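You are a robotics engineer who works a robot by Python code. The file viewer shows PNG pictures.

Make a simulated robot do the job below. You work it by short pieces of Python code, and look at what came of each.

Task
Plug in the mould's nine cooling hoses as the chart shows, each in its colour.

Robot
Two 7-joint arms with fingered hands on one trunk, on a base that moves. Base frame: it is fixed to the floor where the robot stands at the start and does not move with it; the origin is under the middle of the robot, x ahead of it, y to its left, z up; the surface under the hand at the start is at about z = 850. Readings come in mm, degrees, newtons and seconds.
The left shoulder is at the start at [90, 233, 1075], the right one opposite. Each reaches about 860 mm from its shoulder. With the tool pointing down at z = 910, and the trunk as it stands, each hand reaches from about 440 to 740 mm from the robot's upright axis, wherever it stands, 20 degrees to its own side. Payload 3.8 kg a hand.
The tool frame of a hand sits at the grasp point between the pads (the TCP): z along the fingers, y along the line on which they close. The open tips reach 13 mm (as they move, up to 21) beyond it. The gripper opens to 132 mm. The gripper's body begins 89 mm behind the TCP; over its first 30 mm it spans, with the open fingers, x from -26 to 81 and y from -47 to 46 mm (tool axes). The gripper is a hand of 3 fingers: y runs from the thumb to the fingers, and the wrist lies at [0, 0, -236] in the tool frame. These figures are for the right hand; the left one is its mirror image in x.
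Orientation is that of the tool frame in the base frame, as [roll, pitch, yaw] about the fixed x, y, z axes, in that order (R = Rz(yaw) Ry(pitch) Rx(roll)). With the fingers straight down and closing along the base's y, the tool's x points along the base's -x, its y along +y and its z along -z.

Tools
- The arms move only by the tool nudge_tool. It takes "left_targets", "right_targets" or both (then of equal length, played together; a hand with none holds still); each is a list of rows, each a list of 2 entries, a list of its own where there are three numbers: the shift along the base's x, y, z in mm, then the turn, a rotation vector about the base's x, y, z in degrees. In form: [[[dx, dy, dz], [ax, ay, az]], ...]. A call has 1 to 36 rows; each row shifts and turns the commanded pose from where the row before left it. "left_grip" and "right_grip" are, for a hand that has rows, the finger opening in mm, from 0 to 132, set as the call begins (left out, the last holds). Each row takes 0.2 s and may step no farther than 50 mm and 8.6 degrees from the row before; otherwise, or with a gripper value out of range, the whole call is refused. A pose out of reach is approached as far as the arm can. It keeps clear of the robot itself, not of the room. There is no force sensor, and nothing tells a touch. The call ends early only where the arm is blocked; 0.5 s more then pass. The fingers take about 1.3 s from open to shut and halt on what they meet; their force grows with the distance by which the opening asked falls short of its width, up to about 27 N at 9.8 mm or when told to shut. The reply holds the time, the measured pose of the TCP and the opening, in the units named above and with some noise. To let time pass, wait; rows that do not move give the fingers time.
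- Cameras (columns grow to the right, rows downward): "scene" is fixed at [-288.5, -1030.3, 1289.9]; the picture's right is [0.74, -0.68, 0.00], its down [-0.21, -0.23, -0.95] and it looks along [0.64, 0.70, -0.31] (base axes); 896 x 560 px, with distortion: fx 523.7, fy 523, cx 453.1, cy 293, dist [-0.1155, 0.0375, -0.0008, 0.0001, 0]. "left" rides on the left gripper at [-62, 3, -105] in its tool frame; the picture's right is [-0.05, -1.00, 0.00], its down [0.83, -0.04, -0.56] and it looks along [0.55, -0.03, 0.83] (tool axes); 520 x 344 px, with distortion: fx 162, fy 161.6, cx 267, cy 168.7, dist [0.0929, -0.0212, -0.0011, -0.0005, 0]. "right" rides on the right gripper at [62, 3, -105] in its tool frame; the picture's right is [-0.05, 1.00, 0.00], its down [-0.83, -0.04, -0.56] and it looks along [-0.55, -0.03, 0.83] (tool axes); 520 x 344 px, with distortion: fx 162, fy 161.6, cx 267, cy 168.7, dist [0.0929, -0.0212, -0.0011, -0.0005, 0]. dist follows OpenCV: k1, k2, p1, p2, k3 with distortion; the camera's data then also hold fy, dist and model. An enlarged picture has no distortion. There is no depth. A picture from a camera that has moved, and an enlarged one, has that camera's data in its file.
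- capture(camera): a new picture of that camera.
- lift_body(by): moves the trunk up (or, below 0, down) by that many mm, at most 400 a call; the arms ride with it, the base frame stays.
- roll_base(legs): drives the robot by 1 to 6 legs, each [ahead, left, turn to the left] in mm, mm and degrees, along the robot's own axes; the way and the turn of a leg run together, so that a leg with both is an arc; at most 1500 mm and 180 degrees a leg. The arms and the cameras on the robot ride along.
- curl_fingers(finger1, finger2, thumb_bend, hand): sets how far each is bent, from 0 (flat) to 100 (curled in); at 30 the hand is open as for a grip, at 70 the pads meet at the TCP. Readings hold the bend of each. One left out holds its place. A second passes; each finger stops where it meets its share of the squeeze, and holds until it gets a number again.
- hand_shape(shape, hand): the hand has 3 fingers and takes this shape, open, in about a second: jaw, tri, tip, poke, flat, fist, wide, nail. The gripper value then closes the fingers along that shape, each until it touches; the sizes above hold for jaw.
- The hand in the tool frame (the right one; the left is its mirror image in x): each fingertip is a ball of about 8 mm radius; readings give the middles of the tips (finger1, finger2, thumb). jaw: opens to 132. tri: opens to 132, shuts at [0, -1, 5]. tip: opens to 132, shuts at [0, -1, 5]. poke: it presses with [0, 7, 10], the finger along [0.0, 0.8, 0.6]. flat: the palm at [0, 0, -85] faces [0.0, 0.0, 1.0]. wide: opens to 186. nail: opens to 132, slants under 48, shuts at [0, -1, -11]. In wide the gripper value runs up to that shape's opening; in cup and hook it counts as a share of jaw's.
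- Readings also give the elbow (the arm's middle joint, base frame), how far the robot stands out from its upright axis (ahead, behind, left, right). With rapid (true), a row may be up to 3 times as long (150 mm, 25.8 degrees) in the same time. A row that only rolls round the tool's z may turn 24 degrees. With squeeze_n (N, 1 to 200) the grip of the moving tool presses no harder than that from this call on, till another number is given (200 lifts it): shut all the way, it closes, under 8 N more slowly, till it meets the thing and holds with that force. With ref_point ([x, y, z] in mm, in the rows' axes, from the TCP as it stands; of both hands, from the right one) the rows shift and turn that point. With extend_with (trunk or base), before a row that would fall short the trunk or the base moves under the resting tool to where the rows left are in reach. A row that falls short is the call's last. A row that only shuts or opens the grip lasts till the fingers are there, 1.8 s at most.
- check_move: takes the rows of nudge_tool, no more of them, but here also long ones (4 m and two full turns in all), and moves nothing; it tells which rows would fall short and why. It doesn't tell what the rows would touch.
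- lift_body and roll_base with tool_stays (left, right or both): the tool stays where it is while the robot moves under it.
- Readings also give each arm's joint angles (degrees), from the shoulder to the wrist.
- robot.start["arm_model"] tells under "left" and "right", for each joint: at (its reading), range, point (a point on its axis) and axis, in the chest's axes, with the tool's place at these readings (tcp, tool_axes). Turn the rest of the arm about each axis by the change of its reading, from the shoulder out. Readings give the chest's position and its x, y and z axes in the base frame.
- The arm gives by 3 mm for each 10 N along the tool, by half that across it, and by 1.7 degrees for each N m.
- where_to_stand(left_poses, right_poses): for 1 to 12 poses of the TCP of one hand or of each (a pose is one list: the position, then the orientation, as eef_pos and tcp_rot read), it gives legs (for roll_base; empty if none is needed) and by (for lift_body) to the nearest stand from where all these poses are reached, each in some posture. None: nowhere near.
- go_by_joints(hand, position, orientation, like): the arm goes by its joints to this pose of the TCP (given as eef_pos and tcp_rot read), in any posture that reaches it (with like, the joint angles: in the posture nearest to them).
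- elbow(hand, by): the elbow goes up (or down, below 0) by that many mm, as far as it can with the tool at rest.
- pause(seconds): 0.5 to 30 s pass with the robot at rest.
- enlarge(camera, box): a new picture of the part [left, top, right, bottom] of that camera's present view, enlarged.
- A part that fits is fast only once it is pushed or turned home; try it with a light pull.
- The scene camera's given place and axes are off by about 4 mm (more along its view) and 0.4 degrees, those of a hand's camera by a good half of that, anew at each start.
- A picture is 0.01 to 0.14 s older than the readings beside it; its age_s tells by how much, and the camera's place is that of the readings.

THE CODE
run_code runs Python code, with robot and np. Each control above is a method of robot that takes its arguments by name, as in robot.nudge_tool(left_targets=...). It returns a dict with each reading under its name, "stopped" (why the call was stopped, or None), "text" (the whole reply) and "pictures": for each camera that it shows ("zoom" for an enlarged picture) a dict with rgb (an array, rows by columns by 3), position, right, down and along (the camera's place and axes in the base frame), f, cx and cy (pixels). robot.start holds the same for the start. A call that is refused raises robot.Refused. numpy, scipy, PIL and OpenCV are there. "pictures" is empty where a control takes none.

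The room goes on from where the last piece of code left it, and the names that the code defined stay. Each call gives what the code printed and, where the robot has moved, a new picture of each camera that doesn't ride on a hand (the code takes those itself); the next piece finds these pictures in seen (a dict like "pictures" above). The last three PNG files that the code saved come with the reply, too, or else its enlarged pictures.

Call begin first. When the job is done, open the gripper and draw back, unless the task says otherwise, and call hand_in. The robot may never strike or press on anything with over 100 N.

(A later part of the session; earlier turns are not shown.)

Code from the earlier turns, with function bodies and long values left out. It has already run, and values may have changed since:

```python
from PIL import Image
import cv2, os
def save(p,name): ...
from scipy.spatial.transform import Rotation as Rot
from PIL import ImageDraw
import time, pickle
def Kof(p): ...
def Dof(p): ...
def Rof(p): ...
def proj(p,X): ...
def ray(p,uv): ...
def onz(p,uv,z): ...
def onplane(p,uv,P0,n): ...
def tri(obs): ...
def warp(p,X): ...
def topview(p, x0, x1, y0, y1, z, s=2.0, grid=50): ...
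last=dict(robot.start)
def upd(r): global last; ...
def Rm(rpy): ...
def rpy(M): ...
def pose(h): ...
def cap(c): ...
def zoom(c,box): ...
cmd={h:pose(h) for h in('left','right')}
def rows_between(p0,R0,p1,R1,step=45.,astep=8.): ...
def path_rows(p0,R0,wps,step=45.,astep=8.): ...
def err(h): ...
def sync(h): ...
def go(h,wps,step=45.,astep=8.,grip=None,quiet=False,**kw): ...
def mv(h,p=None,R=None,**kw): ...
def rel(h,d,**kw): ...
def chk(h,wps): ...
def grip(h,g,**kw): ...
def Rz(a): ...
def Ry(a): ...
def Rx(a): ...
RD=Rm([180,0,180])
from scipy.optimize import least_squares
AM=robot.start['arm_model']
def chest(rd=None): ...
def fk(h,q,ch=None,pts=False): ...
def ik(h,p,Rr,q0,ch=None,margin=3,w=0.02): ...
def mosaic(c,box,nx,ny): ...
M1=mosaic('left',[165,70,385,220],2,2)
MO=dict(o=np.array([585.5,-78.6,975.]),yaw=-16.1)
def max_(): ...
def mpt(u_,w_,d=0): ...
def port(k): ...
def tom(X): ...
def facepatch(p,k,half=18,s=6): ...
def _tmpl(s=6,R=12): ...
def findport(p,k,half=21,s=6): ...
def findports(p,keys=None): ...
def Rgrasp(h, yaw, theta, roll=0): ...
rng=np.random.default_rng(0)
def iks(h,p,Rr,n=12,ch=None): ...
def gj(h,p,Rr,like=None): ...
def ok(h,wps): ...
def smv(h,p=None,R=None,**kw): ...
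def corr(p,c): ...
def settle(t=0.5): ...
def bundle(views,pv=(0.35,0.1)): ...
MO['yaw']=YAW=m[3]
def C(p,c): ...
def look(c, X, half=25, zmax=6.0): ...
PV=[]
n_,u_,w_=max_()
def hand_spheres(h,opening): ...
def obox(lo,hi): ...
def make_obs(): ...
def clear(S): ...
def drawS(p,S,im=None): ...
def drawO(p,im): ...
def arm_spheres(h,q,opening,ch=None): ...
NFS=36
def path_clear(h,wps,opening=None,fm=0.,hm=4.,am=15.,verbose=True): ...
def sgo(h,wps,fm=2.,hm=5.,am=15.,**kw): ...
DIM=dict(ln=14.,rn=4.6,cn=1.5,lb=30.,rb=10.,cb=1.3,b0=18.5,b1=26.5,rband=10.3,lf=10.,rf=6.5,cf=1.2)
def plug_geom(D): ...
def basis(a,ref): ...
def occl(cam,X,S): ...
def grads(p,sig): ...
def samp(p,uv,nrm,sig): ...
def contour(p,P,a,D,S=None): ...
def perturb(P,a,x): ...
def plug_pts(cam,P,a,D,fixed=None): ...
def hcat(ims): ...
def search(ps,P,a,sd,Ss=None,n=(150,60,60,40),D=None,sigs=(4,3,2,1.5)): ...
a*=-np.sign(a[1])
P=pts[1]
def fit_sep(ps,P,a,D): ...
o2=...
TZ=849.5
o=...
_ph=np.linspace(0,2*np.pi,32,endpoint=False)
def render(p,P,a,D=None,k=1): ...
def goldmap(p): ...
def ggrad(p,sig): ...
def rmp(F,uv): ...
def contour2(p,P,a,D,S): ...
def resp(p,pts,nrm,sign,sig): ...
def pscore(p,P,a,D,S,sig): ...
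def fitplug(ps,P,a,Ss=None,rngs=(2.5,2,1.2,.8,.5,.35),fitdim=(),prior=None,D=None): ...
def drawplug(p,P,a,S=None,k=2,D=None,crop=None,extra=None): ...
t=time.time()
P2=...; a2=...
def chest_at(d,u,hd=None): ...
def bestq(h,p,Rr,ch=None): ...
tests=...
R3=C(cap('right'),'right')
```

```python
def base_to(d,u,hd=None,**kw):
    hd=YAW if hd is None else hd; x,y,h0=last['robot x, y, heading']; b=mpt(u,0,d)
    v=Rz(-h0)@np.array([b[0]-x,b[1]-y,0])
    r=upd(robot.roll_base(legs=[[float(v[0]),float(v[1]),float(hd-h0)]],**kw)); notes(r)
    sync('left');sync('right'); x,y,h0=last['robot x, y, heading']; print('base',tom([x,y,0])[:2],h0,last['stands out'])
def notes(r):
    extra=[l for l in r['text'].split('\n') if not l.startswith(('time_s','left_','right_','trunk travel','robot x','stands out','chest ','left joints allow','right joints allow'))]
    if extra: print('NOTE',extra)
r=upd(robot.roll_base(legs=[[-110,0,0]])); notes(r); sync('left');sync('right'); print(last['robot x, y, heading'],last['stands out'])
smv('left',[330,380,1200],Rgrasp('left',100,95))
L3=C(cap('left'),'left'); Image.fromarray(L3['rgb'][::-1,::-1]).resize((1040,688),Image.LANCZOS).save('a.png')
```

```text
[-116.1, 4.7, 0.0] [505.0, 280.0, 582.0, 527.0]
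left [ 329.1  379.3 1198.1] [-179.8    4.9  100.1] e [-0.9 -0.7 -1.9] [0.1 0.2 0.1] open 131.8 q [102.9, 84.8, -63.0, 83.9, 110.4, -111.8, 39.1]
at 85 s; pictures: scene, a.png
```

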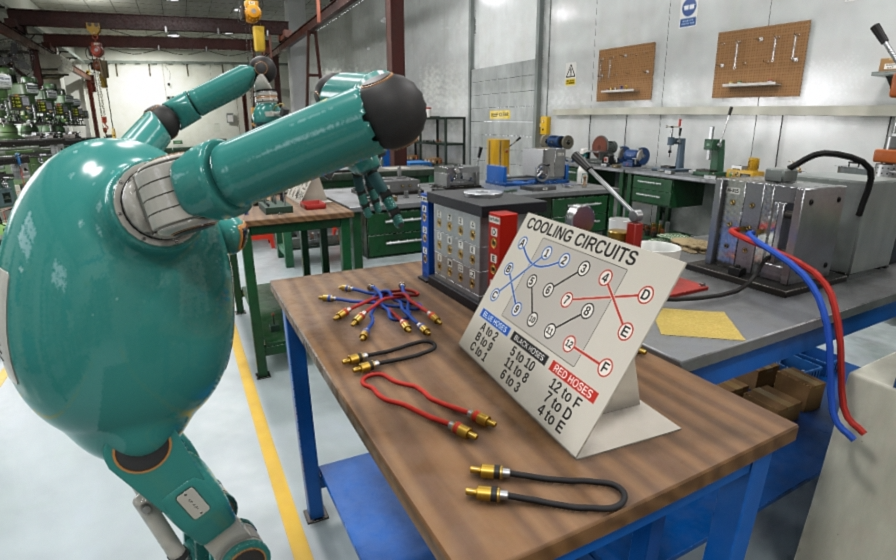

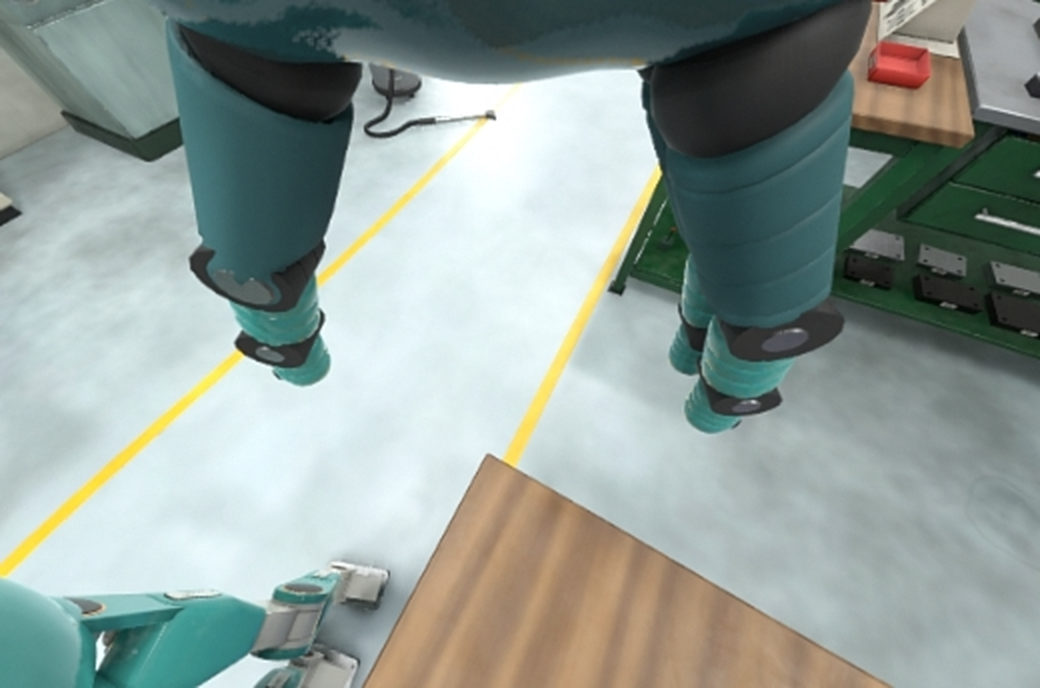

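```python
print('corner',tom(onz(L3,((1039-489)/2,(687-454)/2),TZ)))
base_to(-685,-150)
def bview(p,d0,d1,u0,u1,z=None,s=1.5,grid=50):
    z=TZ+7 if z is None else z
    H=int((d1-d0)*s);W=int((u1-u0)*s); U,Dd=np.meshgrid(u0+np.arange(W)/s,d1-np.arange(H)/s)
    im=Image.fromarray(warp(p,mpt(U,0*U+z-MO['o'][2],Dd))); d=ImageDraw.Draw(im,'RGBA')
    if grid:
        for x in range(int(np.ceil(d0/grid)*grid),int(d1)+1,grid):
            d.line([(0,(d1-x)*s),(W,(d1-x)*s)],fill=(255,255,255,50)); d.text((2,(d1-x)*s),str(x),fill=(255,255,0))
        for y in range(int(np.ceil(u0/grid)*grid),int(u1)+1,grid):
            d.line([((y-u0)*s,0),((y-u0)*s,H)],fill=(255,255,255,50)); d.text(((y-u0)*s+2,2),str(y),fill=(255,255,0))
    return im
def B(d,u,z): 
    X=mpt(u,0,d); X[2]=z; return X
def tob(X):
    t=tom(X); return np.array([t[0],t[1],X[2]])
def RG(h,yaw,theta=68,roll=0): return Rgrasp(h,YAW+yaw,theta,roll)
print(tob(pose('left')[0]),tob(pose('right')[0]))
smv('left',B(-300,-500,1150),RG('left',-90,105))
L3=C(cap('left'),'left'); bview(L3,-450,100,-450,450,s=1.3).save('a.png')
bview(C(M1,'left'),-400,0,-330,220,s=2).save('b.png')
```

```text
corner [-406.8 -399.6 -124.3]
base [-645.3 -141.3] -15.6 [528.0, 280.0, 562.0, 527.0]
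[-199.3 -516.2 1200.8] [-246.    63.6 1119.4]
CHK left hand would fall short: row 1 (row 1: joint 7 at its end (1 is at the shoulder); short by 33.0 mm and 50.0 degrees; another posture of the arm reaches the last pose; with extend_with the robot looks for a place from which the rows are in reach)
at 88 s; pictures: scene, a.png, b.png
```

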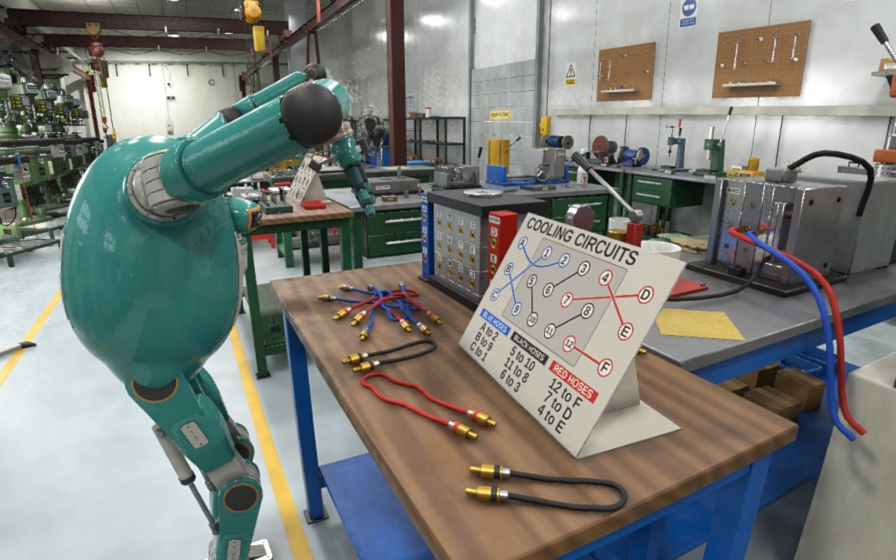

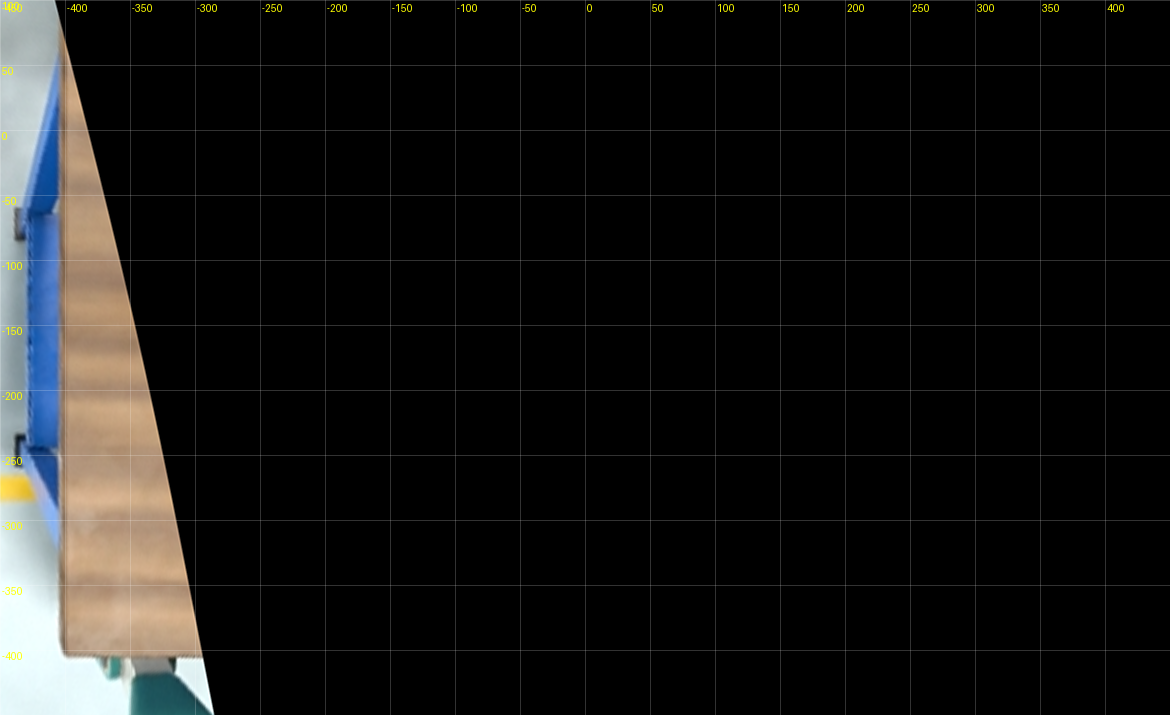

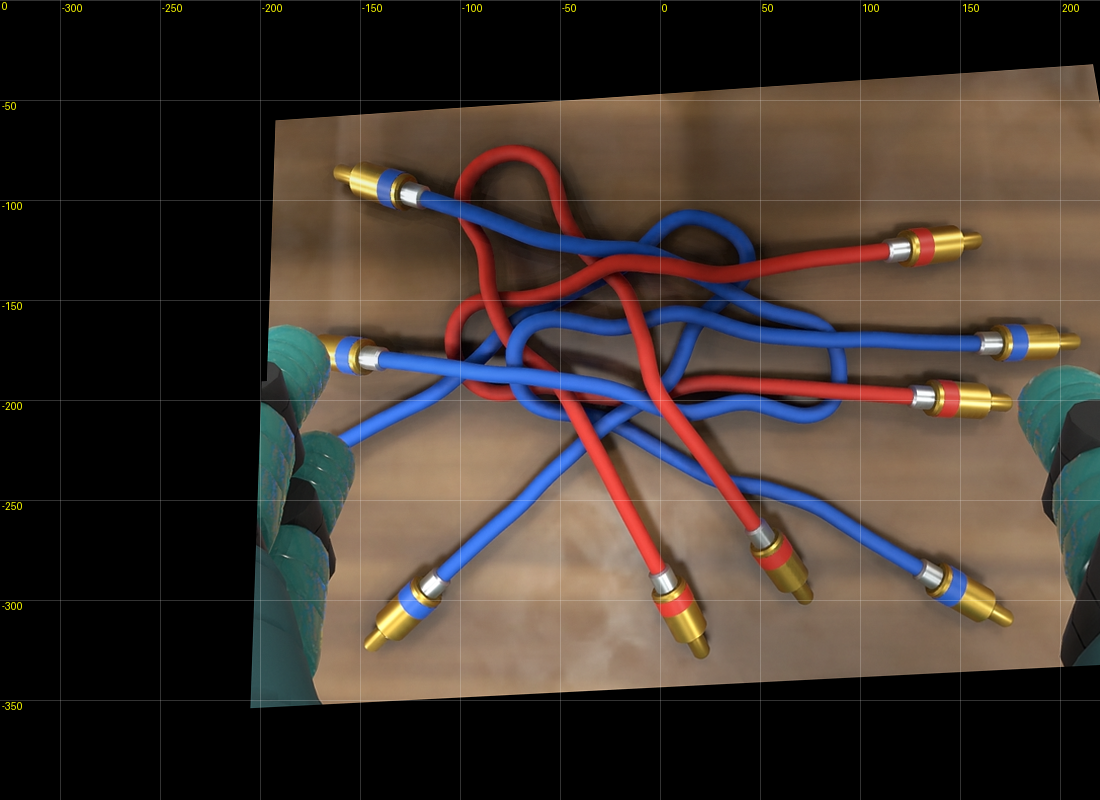

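```python
def ang_of(h,Rr=None,near=None):
    # (yaw,theta,roll) in bench terms, roll taken as about the level plug axis
    Rr=cmd[h][1] if Rr is None else Rr; Bm=RD if h=='right' else Rz(180)@RD
    y,r,t=Rot.from_matrix(Rz(-YAW)@Rr@Bm.T).as_euler('ZXY',degrees=True)
    q7=last[h+'_joint angles'][6]
    if near is None: near=(-q7 if h=='right' else q7+50)
    y+=360*np.round((near-y)/360); return np.array([y,90+t,r])
def ywps(h,steps):
    p0=cmd[h][0]; a0=ang_of(h); out=[]
    for p,a in steps:
        p=p0 if p is None else np.asarray(p,float); a=a0 if a is None else np.array(list(a)+[0]*(3-len(a)),float)
        n=int(max(1,np.ceil(np.abs(a-a0).max()/32)))
        for t in np.arange(1,n+1)/n: out.append((p0+(p-p0)*t,RG(h,*(a0+(a-a0)*t))))
        p0,a0=p,a
    return out
def ygo(h,*steps,**kw): return sgo(h,ywps(h,steps),**kw)
print(ang_of('left'),ang_of('right'))
ygo('left',(B(-220,-330,1130),(-70,85)))
L3=C(cap('left'),'left'); bview(L3,-450,100,-450,450,s=1.3).save('a.png')
ygo('right',(B(-150,40,1000),(0,62)))
settle()
v=C(mosaic('right',[150,100,390,250],1,1),'right'); print({k:r[1] for k,r in findports(v).items()})
Image.fromarray(L3['rgb'][::-1,::-1]).resize((1040,688),Image.LANCZOS).save('b.png')
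```

```text
[99.5 94.9  0.2] [-16.   69.8   0.2]
left [ 459.8  297.1 1128.7] [-179.9   -5.1  -85.1] e [-0.1  0.3 -1.3] [-0.1 -0.1 -0.2] open 131.8 q [97.5, 69.1, -56.9, 105.7, 108.6, -101.2, -97.0]
right [431.8 -78.8 999.3] [-179.8   28.   165.3] e [-0.5 -0.1 -0.7] [-0.2  0.   0.1] open 131.8 q [89.8, 66.9, -73.8, 120.2, 68.1, -77.3, -13.9]
{'2': array([-0.9,  0.8]), '3': array([-0.9,  0.8]), '4': array([-0.9,  0.9]), '6': array([-0.8,  1.2]), '7': array([-0.9,  1.2]), '8': array([-1. ,  1.3]), '10': array([-0.8,  1.1]), '11': array([-0.9,  1.2]), '12': array([-1. ,  1.2]), 'E': array([-1.1,  1.3]), 'F': array([-1. ,  1.2])}
at 95 s; pictures: scene, a.png, b.png
```

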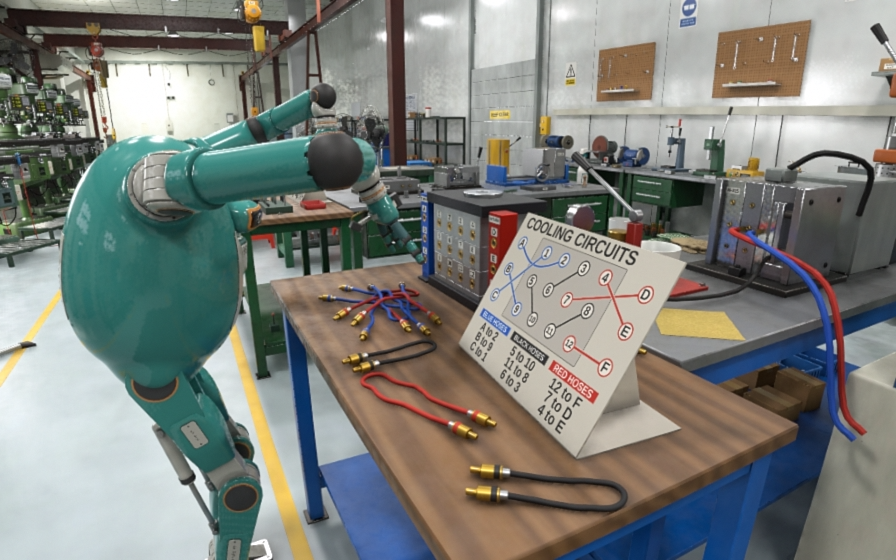

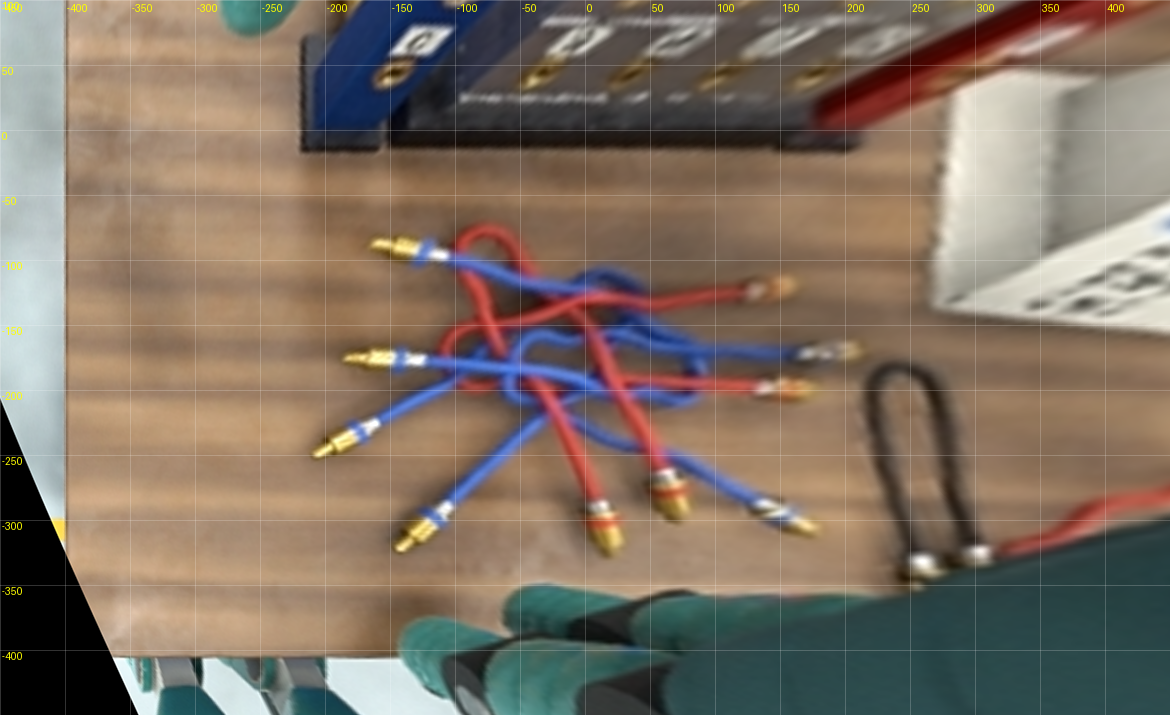

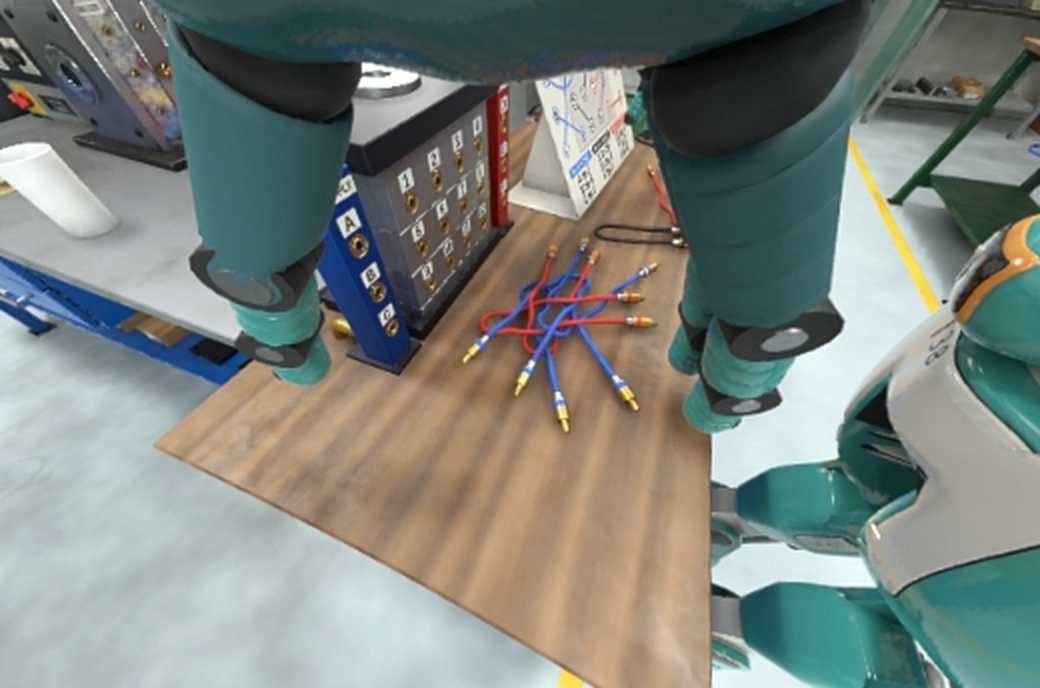

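```python
def tipsW(h):
    p,Rr=pose(h); return p+np.array(last[h+'_fingertips'])@Rr.T
ygo('right',(B(-110,90,960),(-82,70)),grip=36)
ygo('right',(B(-75,90,900),None))
ygo('right',(B(-75,90,872),None),step=15)
settle(1); print(err('right'),tipsW('right')[:,2])
for i in range(9):
    rel('right',[0,0,-1.2],quiet=True); 
    print(round(cmd['right'][0][2],1),err('right')[0],tipsW('right')[:,2],last['right_fingertips'][0],last['right_opening'])
    if tipsW('right')[0,2]-(cmd['right'][0][2]-8.3)>2.5: break
rel('right',[0,0,40])
Image.new('RGB',(8,8)).save('a.png')
```

```text
right [ 457.8 -137.4  960.1] [-179.7   20.2   83. ] e [-0.3 -0.1  0.1] [-0.2  0.3 -0.2] open 36.6 q [90.3, 47.8, -74.7, 82.8, 77.7, -101.0, 44.3]
right [ 491.6 -149.1  900.2] [-179.8   20.3   83.3] e [-0.3 -2.8  0.2] [-0.3  0.2  0.1] open 36.2 q [86.6, 40.6, -76.8, 69.0, 72.9, -94.4, 37.9]
right [ 490.  -147.   871.9] [-179.8   20.3   83.3] e [-1.9 -0.7 -0.1] [-0.3  0.2  0.1] open 36.2 q [84.1, 39.2, -77.4, 67.9, 71.1, -92.1, 38.4]
(array([-1.7, -0.7,  0.3]), array([-0.3,  0.1,  0.2])) [863.2 872.2 868.2]
870.8 [-1.7 -0.8  0.6] [862.3 871.3 867.3] [11.8, 26.3, 5.3] 36.2
869.6 [-1.6 -0.6 -0.3] [860.2 869.2 865.2] [11.8, 26.3, 5.3] 36.2
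868.4 [-1.3 -1.4 -1.2] [858.1 867.1 863.1] [11.8, 26.3, 5.3] 36.2
867.2 [-1.3 -1.   0.2] [859.1 867.3 863.3] [11.4, 24.3, 4.6] 35.9
866.0 [-0.9 -1.1  1.3] [859.1 867.3 863. ] [11.4, 24.3, 4.6] 35.9
864.8 [-0.8 -1.   2.4] [859.1 867.2 862.9] [11.4, 24.3, 4.6] 35.8
right [ 490.1 -147.1  905.8] [180.   20.3  83.1] e [-1.8 -0.8  1. ] [-0.3  0.   0. ] open 36.0 q [87.3, 41.2, -77.1, 70.3, 73.4, -94.6, 38.6]
at 104 s; pictures: scene, a.png
```

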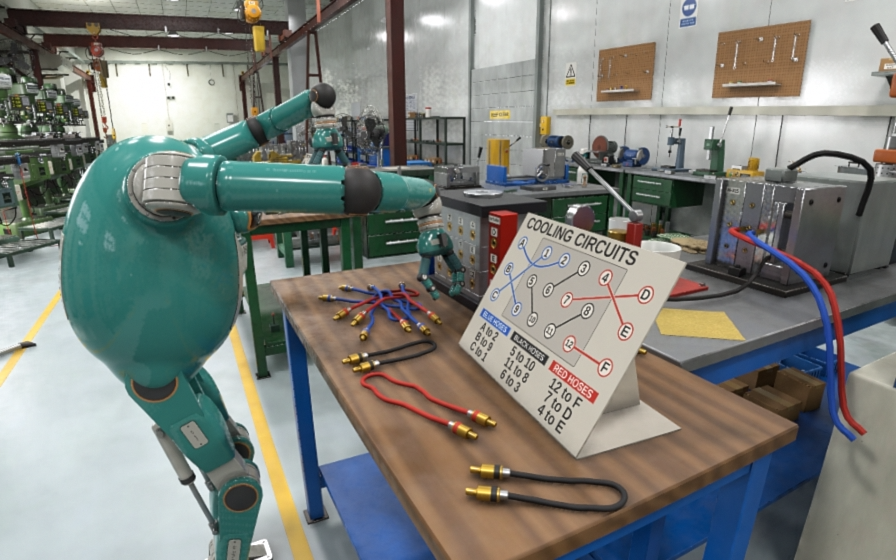

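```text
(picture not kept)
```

```python
TZ=850.3; TIPZ=859.2; OBS=make_obs()
def ayp(a): return (np.degrees(np.arctan2(a[1],a[0]))-YAW+180)%360-180,np.degrees(np.arcsin(a[2]))
def adir(yaw,pitch=0):
    y=np.radians(yaw+YAW);p=np.radians(pitch); return np.array([np.cos(y)*np.cos(p),np.sin(y)*np.cos(p),np.sin(p)])
def tips_tool(h,op):
    sx=1 if h=='right' else -1; y=op/2+8; return np.array([[12*sx,y,4.8],[-12*sx,y,4.8],[0,-y,3.8]])
def plan_grasp(h,P,a,theta=68,sth=21.5,op=30,rollmax=7.):
    yaw,pitch=ayp(a); sg=1 if h=='right' else -1; best=None
    for roll in np.arange(0,rollmax+.1,0.5):
        Rr=RG(h,yaw,theta-pitch,sg*roll); p=P-a*sth-Rr@[0,0,4.2]
        T=np.vstack([tips_tool(h,op),tips_tool(h,17)])@Rr.T+p
        zo=max(0,TIPZ-T[:,2].min())
        if best is None or zo<best[0]-0.03: best=(zo,p+[0,0,zo],(yaw,theta-pitch,sg*roll))
    return best
def cur_spheres(h,p=None,grow=0.6):
    pp,Rr=pose(h); S=hand_spheres(h,last[h+'_opening'])[:NFS]; S[:,3]+=grow
    T=np.array(last[h+'_fingertips']); sx=1 if h=='right' else -1
    for i,idx in enumerate([0,1,2] if h=='right' else [1,0,2]):
        S[12*i:12*i+5,:3]+=T[idx]-S[12*i,:3]
    return np.c_[pp+S[:,:3]@Rr.T,S[:,3]]
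def locate(h,P,a,show=True,n=4,half=30):
    z=look(h,P-10*a,half); S=cur_spheres(h); res=[]
    for i in range(n):
        x=rng.normal(size=5)*[2.5,1.5,2.5,5,5]*(i>0); P2,a2=fitplug([z],*perturb(P,a,x),Ss=[S],rngs=(5,4,3,2,1.2,.8,.5,.35)); res.append((pscore(z,P2,a2,DIM,S,1.0),P2,a2))
    res.sort(key=lambda t:-t[0]); sc,P2,a2=res[0]
    print('plug',tob(P2),np.array(ayp(a2)),'scores',[round(float(r[0]),3) for r in res])
    return P2,a2,drawplug(z,P2,a2,S,k=1.3).rotate(180),z
P=np.array([432.4,-187.6,858.7]); a=adir(-81.5,-11)
zo,pg,ang=plan_grasp('right',P,a); print(zo,tob(pg),ang)
ygo('right',(pg+[0,0,45],ang),grip=30)
ygo('right',(pg+[0,0,25],ang)); settle()
P,a,im,z=locate('right',P,a); im.save('a.png')
```

```text
0 [-125.1  123.5  866.9] (np.float64(-81.5), np.float64(79.0), np.float64(0.0))
right [ 433.4 -165.2  910.9] [179.9  11.4  83.8] e [-1.4  0.6 -1. ] [-0.4 -0.1  0.2] open 30.5 q [81.4, 55.8, -71.2, 88.0, 79.0, -91.7, 40.1]
right [ 434.2 -165.1  892.1] [-179.8   11.1   83.7] e [-0.6  0.7  0.2] [-0.1  0.2  0.1] open 31.2 q [79.8, 54.7, -71.7, 86.9, 77.7, -90.1, 39.9]
plug [-122.4  145.8  856. ] [-81.8 -11.3] scores [0.275, 0.275, 0.275, 0.275]
at 106 s; pictures: scene, a.png
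```

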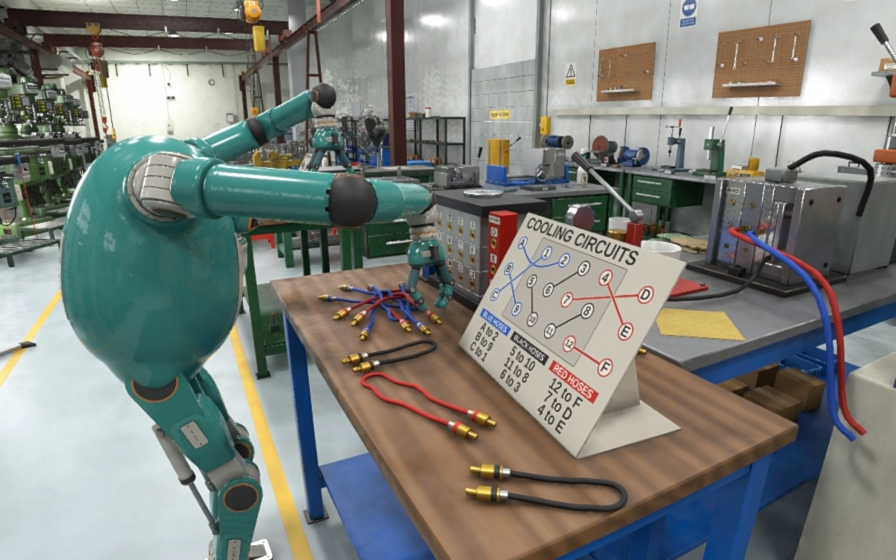

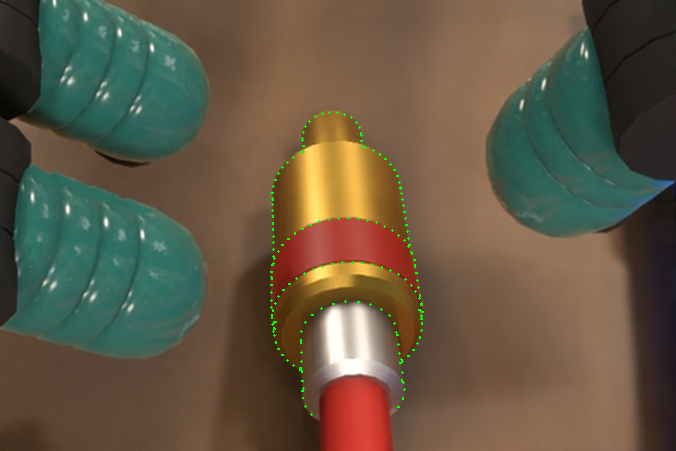

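```python
def on_table(z,P,a):
    low=min(P[2],(P-28*a)[2])-8.9*np.sqrt(1-a[2]**2); v=P-14*a-z['position']; t=(TZ-low)/v[2]
    return P+t*v,t
def fine(h,p,Rr=None,tol=0.7,n=2,**kw):
    # go to p, then take out the arm's standing error
    p=np.asarray(p,float); okk=mv(h,p,Rr,quiet=True,**kw)
    for i in range(n):
        e=pose(h)[0]-p
        if not okk or np.linalg.norm(e)<tol or np.linalg.norm(e)>6: break
        okk=mv(h,cmd[h][0]-e,None,quiet=True)
    return okk
P,t=on_table(z,P,a); print(tob(P),t)
zo,pg,ang=plan_grasp('right',P,a)
fine('right',pg+[0,0,8],RG('right',*ang),step=15); fine('right',pg,step=8); print(pose('right')[0]-pg,tipsW('right')[:,2])
grip('right',0)
settle()
P2,a2,im1,z=locate('right',P,a)
def intool(h,P,a):
    p,Rr=pose(h); Pt=(P-p)@Rr; at=a@Rr; T=np.array(last[h+'_fingertips'])
    s=-(T-Pt)@at; rad=(T-Pt)+np.outer(s,at); e=np.cross(at,[0,1.,0])*(1 if h=='right' else -1)
    print('in hand P',Pt,'theta',round(np.degrees(np.arccos(at[2])),1),'side',round(np.degrees(np.arcsin(at[1])),1),'s',s,'rad',np.linalg.norm(rad,axis=1),'lat',np.degrees(np.arcsin((rad@e)/np.linalg.norm(rad,axis=1))))
    return Pt,at
Pt,at=intool('right',P2,a2)
def inworld(h,Pt,at):
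    p,Rr=pose(h); return p+Rr@Pt,Rr@at
rel('right',[0,0,40],step=15); settle()
P2,a2,im2,z=locate('right',*inworld('right',Pt,at)); Pt,at=intool('right',P2,a2)
hcat([im1,im2]).save('a.png')
save(zoom('scene',[340,230,490,350]),'b.png')
```

```text
[-122.6  143.6  859. ] -0.025129335219269494
[-0.8  0.3  0.5] [860.8 865.6 864.3]
right open 14.3 [[11.4, 11.5, 4.6], [-11.9, 15.4, 5.2], [-0.8, -19.0, 4.0]]
plug [-123.7  147.2  856.5] [-82.1 -12.8] scores [0.265, 0.265, 0.265, 0.264]
in hand P [-23.2  -1.   16.7] theta 66.1 side -0.3 s [37.2 15.3 27.4] rad [11.3 15.4 16. ] lat [-18.4  24.8  13.2]
right [ 432.6 -164.1  907.7] [-179.6   10.9   83.4] e [-3.  -0.8 -0.4] [-0.2  0.4 -0. ] open 12.4 q [81.4, 55.5, -71.6, 87.4, 79.5, -91.4, 40.3]
plug [-125.2  147.   896.2] [-83.  -12.7] scores [0.238, 0.238, 0.238, 0.238]
in hand P [-21.9  -0.9  15.8] theta 66.4 side -1.1 s [35.3 14.1 24.8] rad [10.2 14.7 15.1] lat [-19.7  28.4   9.7]
at 112 s; pictures: scene, a.png, b.png
```

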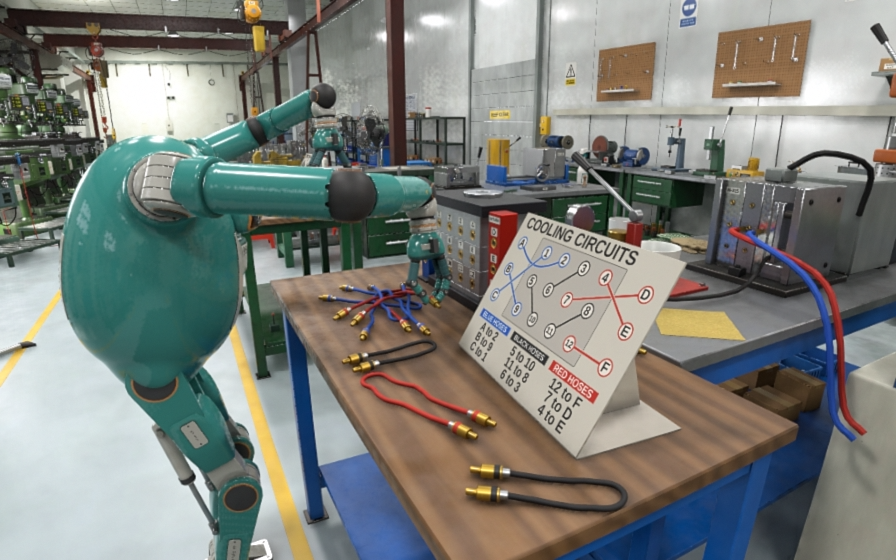

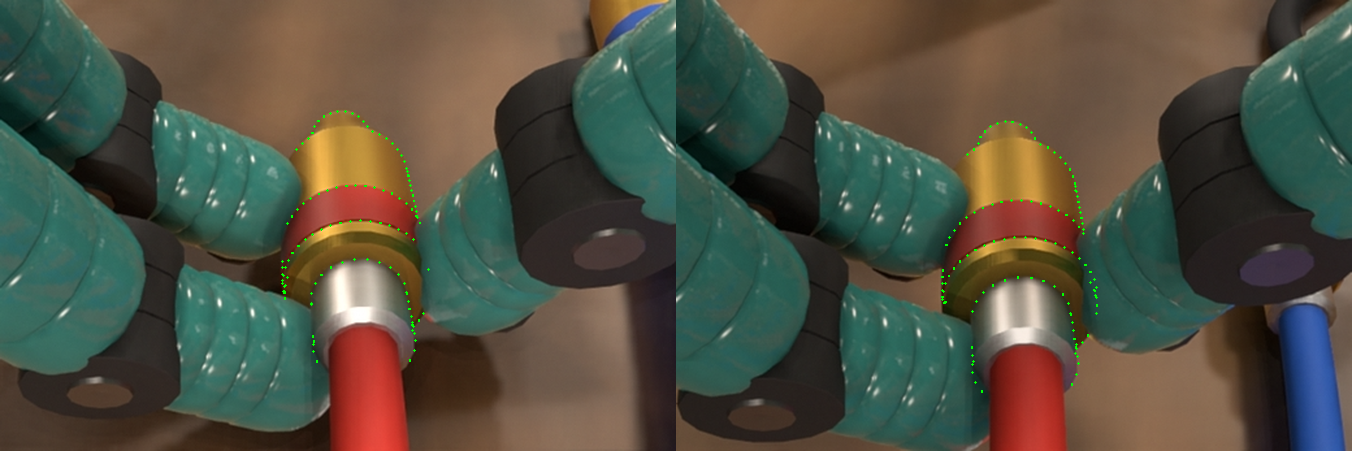

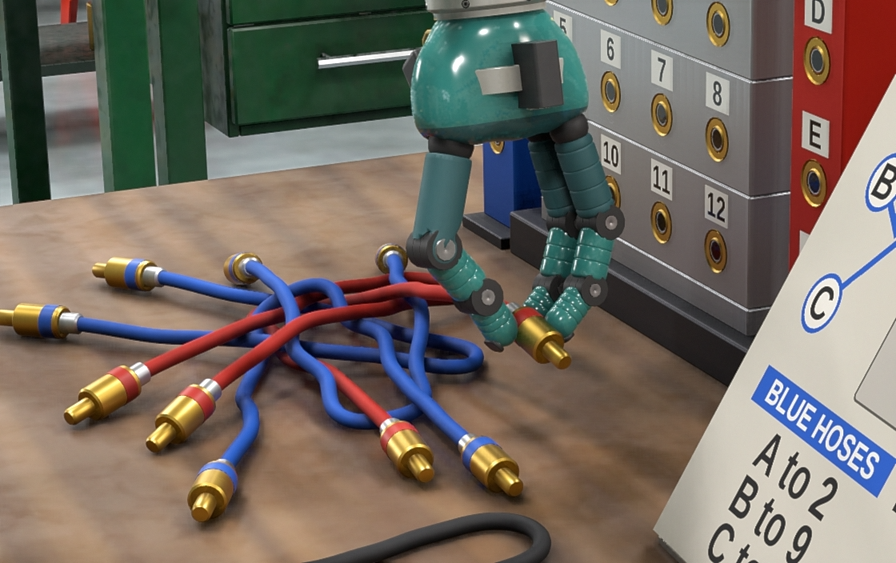

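```python
settle(4); print(last['right_opening'],last['right_fingertips'])
P2,a2,im1,z=locate('right',*inworld('right',Pt,at)); Pt,at=intool('right',P2,a2)
zs=look('scene',P2,60); S=cur_spheres('right')
P3,a3=fitplug([zs],P2,a2,Ss=[S],prior=lambda P,a:np.r_[((P-P2)@zs['along'])*1.0,(a-a2)*60],rngs=(5,4,3,2,1.2,.8)); print('scene',tob(P3),ayp(a3))
for dd in(0,5,15):
    print(tri([(z,proj(z,P2-dd*a2)),(zs,proj(zs,P3-dd*a3))])[0]-(P2-dd*a2))
v=(P2-z['position']); print(v,np.linalg.norm(v))
hcat([im1,drawplug(zs,P3,a3,S,k=3,crop=40)]).save('a.png')
```

```text
12.4 [[11.6, 9.3, 4.9], [-12.0, 12.3, 3.8], [0.1, -15.3, 3.4]]
plug [-125.3  146.9  896.1] [-83.  -12.7] scores [0.242, 0.242, 0.242, 0.242]
in hand P [-21.9  -1.1  15.9] theta 66.4 side -1.1 s [35.2 14.1 24.8] rad [10.3 14.9 14.9] lat [-19.2  28.5  10.1]
scene [-110.9  121.   888.2] (np.float64(-82.16963934011915), np.float64(-14.617696886778532))
[1.2 0.4 1.5]
[1.3 0.4 1.6]
[1.3 0.4 1.7]
[ -18.9 -100.6 -100.1] 143.21841083458384
at 116 s; pictures: scene, a.png
```

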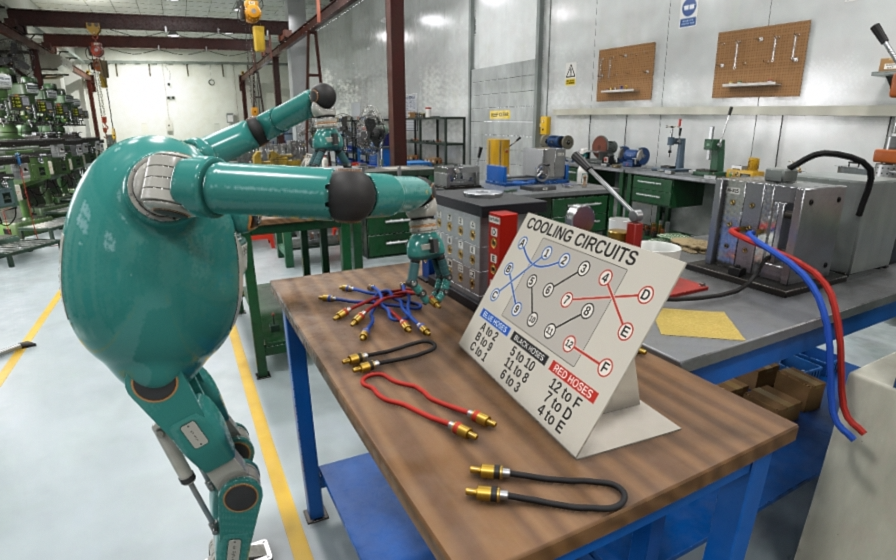

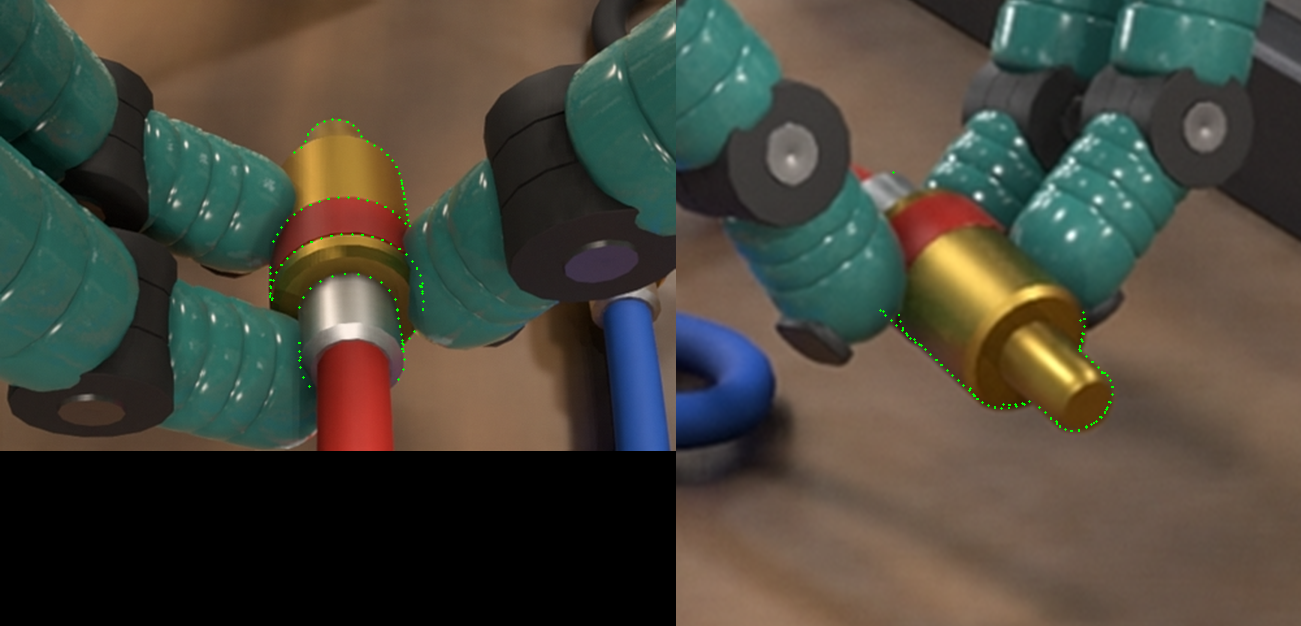

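```python
def views(sbox=(270,130,560,400),lbox=(150,60,370,270)):
    a=zoom('scene',sbox); b=zoom('left',lbox)
    return hcat([Image.fromarray(a['rgb']).resize((717,450)),Image.fromarray(b['rgb'][::-1,::-1]).resize((674,450))])
ygo('right',(B(-135,90,1000),(-75,55)),step=20)
views().save('a.png')
ygo('right',(B(-145,40,1100),(-55,35)),step=20)
views().save('b.png')
print(last['right_fingertips'])
```

```text
right [ 433.6 -131.2  999.3] [-180.    35.3   89.8] e [-0.3 -0.3 -0.7] [-0.3  0.  -0.3] open 12.4 q [100.4, 47.0, -86.6, 93.2, 76.6, -106.3, 49.2]
right [ 436.6  -79.6 1099.5] [-180.    55.1  109.8] e [-0.6  0.4 -0.5] [-0.1 -0.  -0.3] open 12.5 q [129.9, 39.2, -110.5, 105.8, 81.7, -99.8, 48.7]
[[11.6, 9.3, 4.9], [-12.0, 12.3, 3.8], [0.1, -15.3, 3.4]]
at 122 s; pictures: scene, a.png, b.png
```

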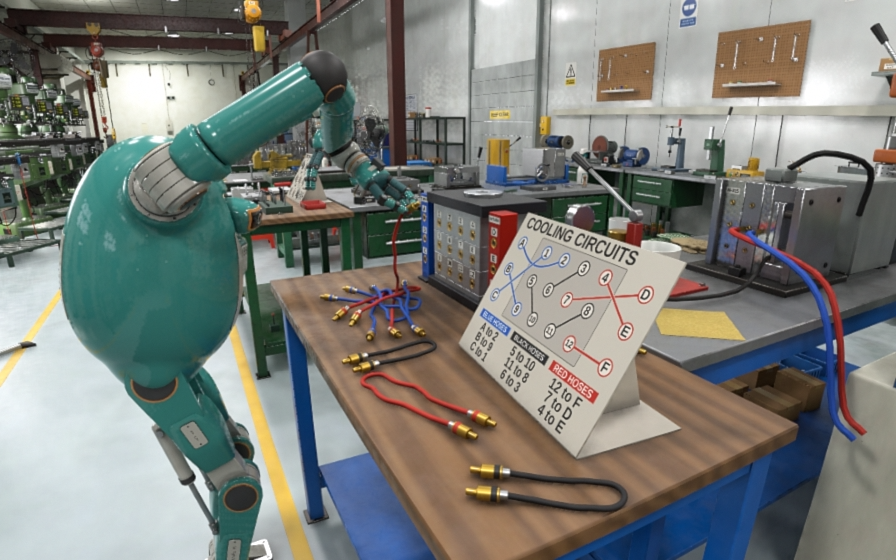

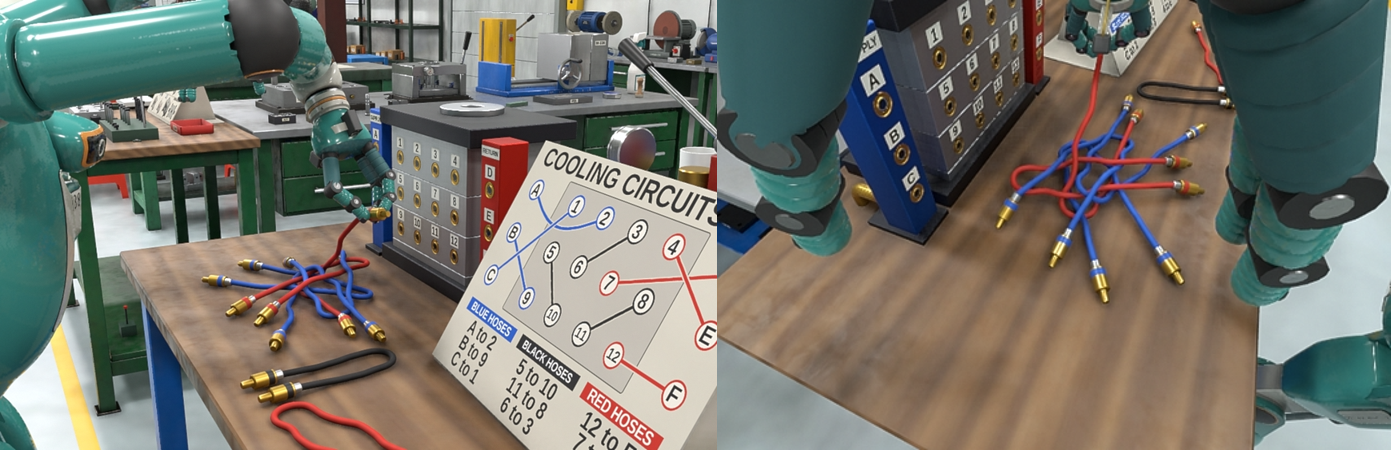

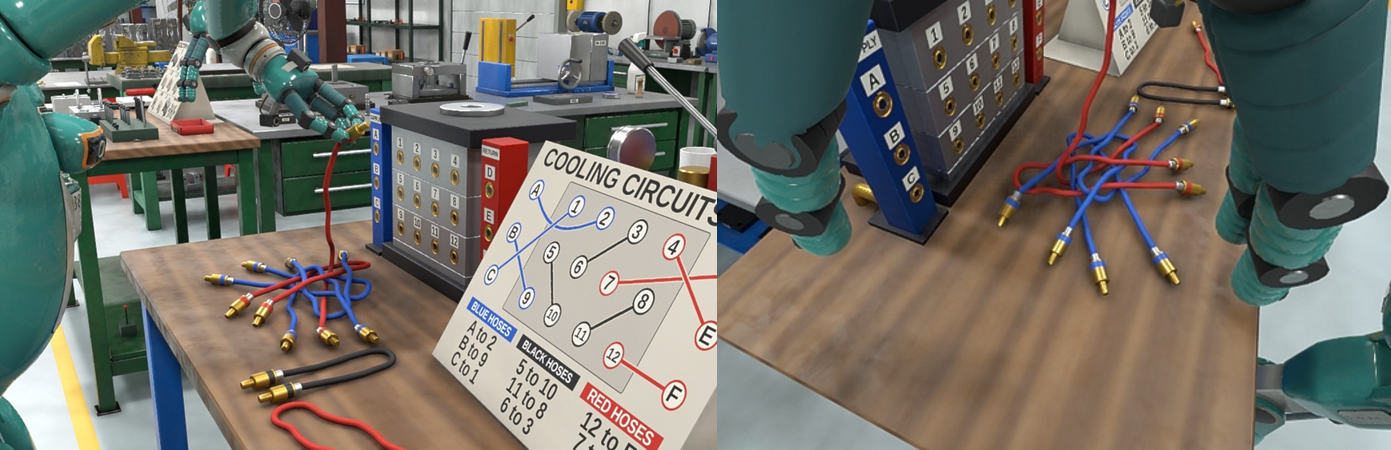

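```python
ygo('right',(B(-140,20,1180),(-30,25)),step=15)
views().save('a.png')
ygo('right',(B(-130,0,1260),(-15,15)),step=15)
views().save('b.png')
print(last['right_fingertips'])
```

```text
right [ 443.6  -64.2 1180.8] [-179.8   65.   135.4] e [-3.5 -2.2  0.8] [-0.1  0.1  0.1] open 12.3 q [138.2, 48.7, -110.3, 122.1, 65.4, -93.4, 36.9]
right [ 460.2  -45.6 1259. ] [-178.9   75.2  151. ] e [-1.8 -0.4 -1. ] [-0.3 -0.  -0.1] open 12.3 q [145.4, 56.2, -111.2, 127.0, 53.4, -86.1, 27.6]
[[11.6, 9.3, 4.9], [-12.0, 12.3, 3.8], [0.4, -14.2, 3.0]]
at 133 s; pictures: scene, a.png, b.png
```

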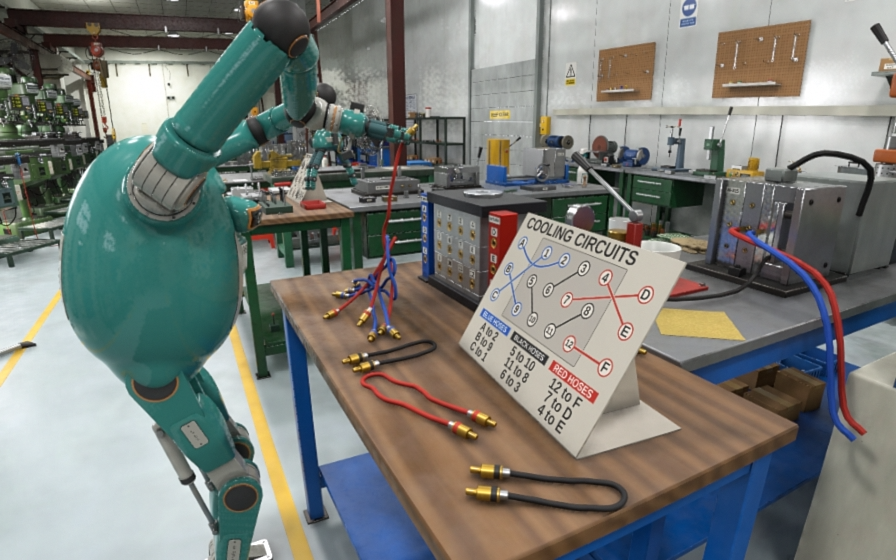

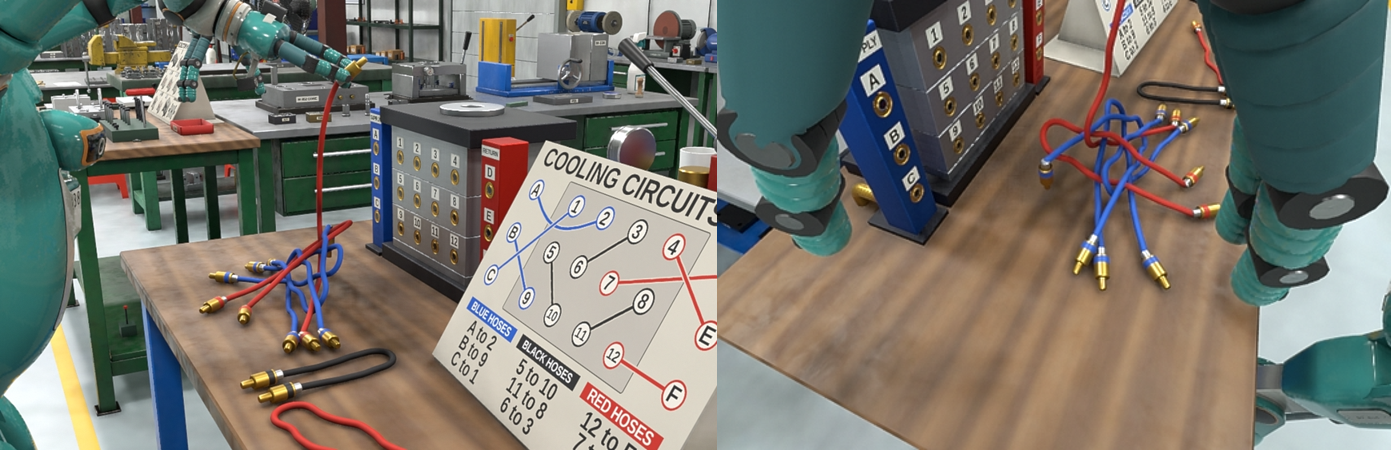

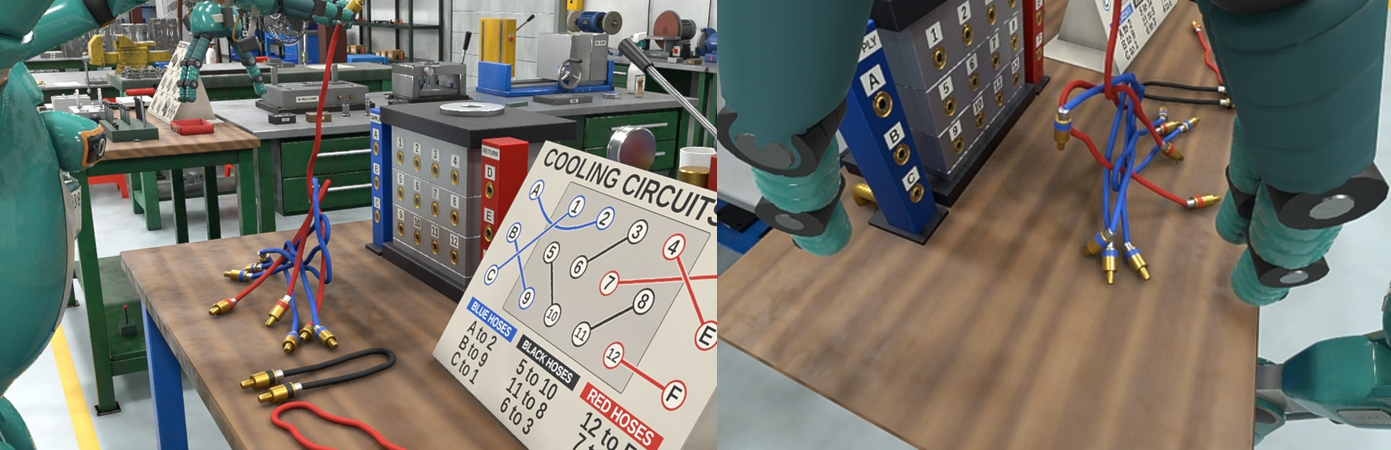

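```python
def shake(h,v,n=6,rapid=False):
    v=np.array(v,float); rows=[[(v/2).tolist(),[0,0,0]]]
    for i in range(n): rows+=[[(-v).tolist(),[0,0,0]],[v.tolist(),[0,0,0]]]
    rows+=[[(-v/2).tolist(),[0,0,0]]]
    r=upd(robot.nudge_tool(**{h+'_targets':rows},rapid=rapid)); notes(r); print(err(h),last[h+'_fingertips'])
save(zoom('scene',[310,210,470,350]),'a.png')
shake('right',[0,0,45],6)
save(zoom('scene',[310,210,470,350]),'b.png')
```

```text
(array([-1.7,  0. ,  1.7]), array([-0.2, -0. , -0.2])) [[11.6, 9.3, 4.9], [-12.0, 12.3, 3.8], [0.4, -14.2, 3.0]]
at 138 s; pictures: scene, a.png, b.png
```

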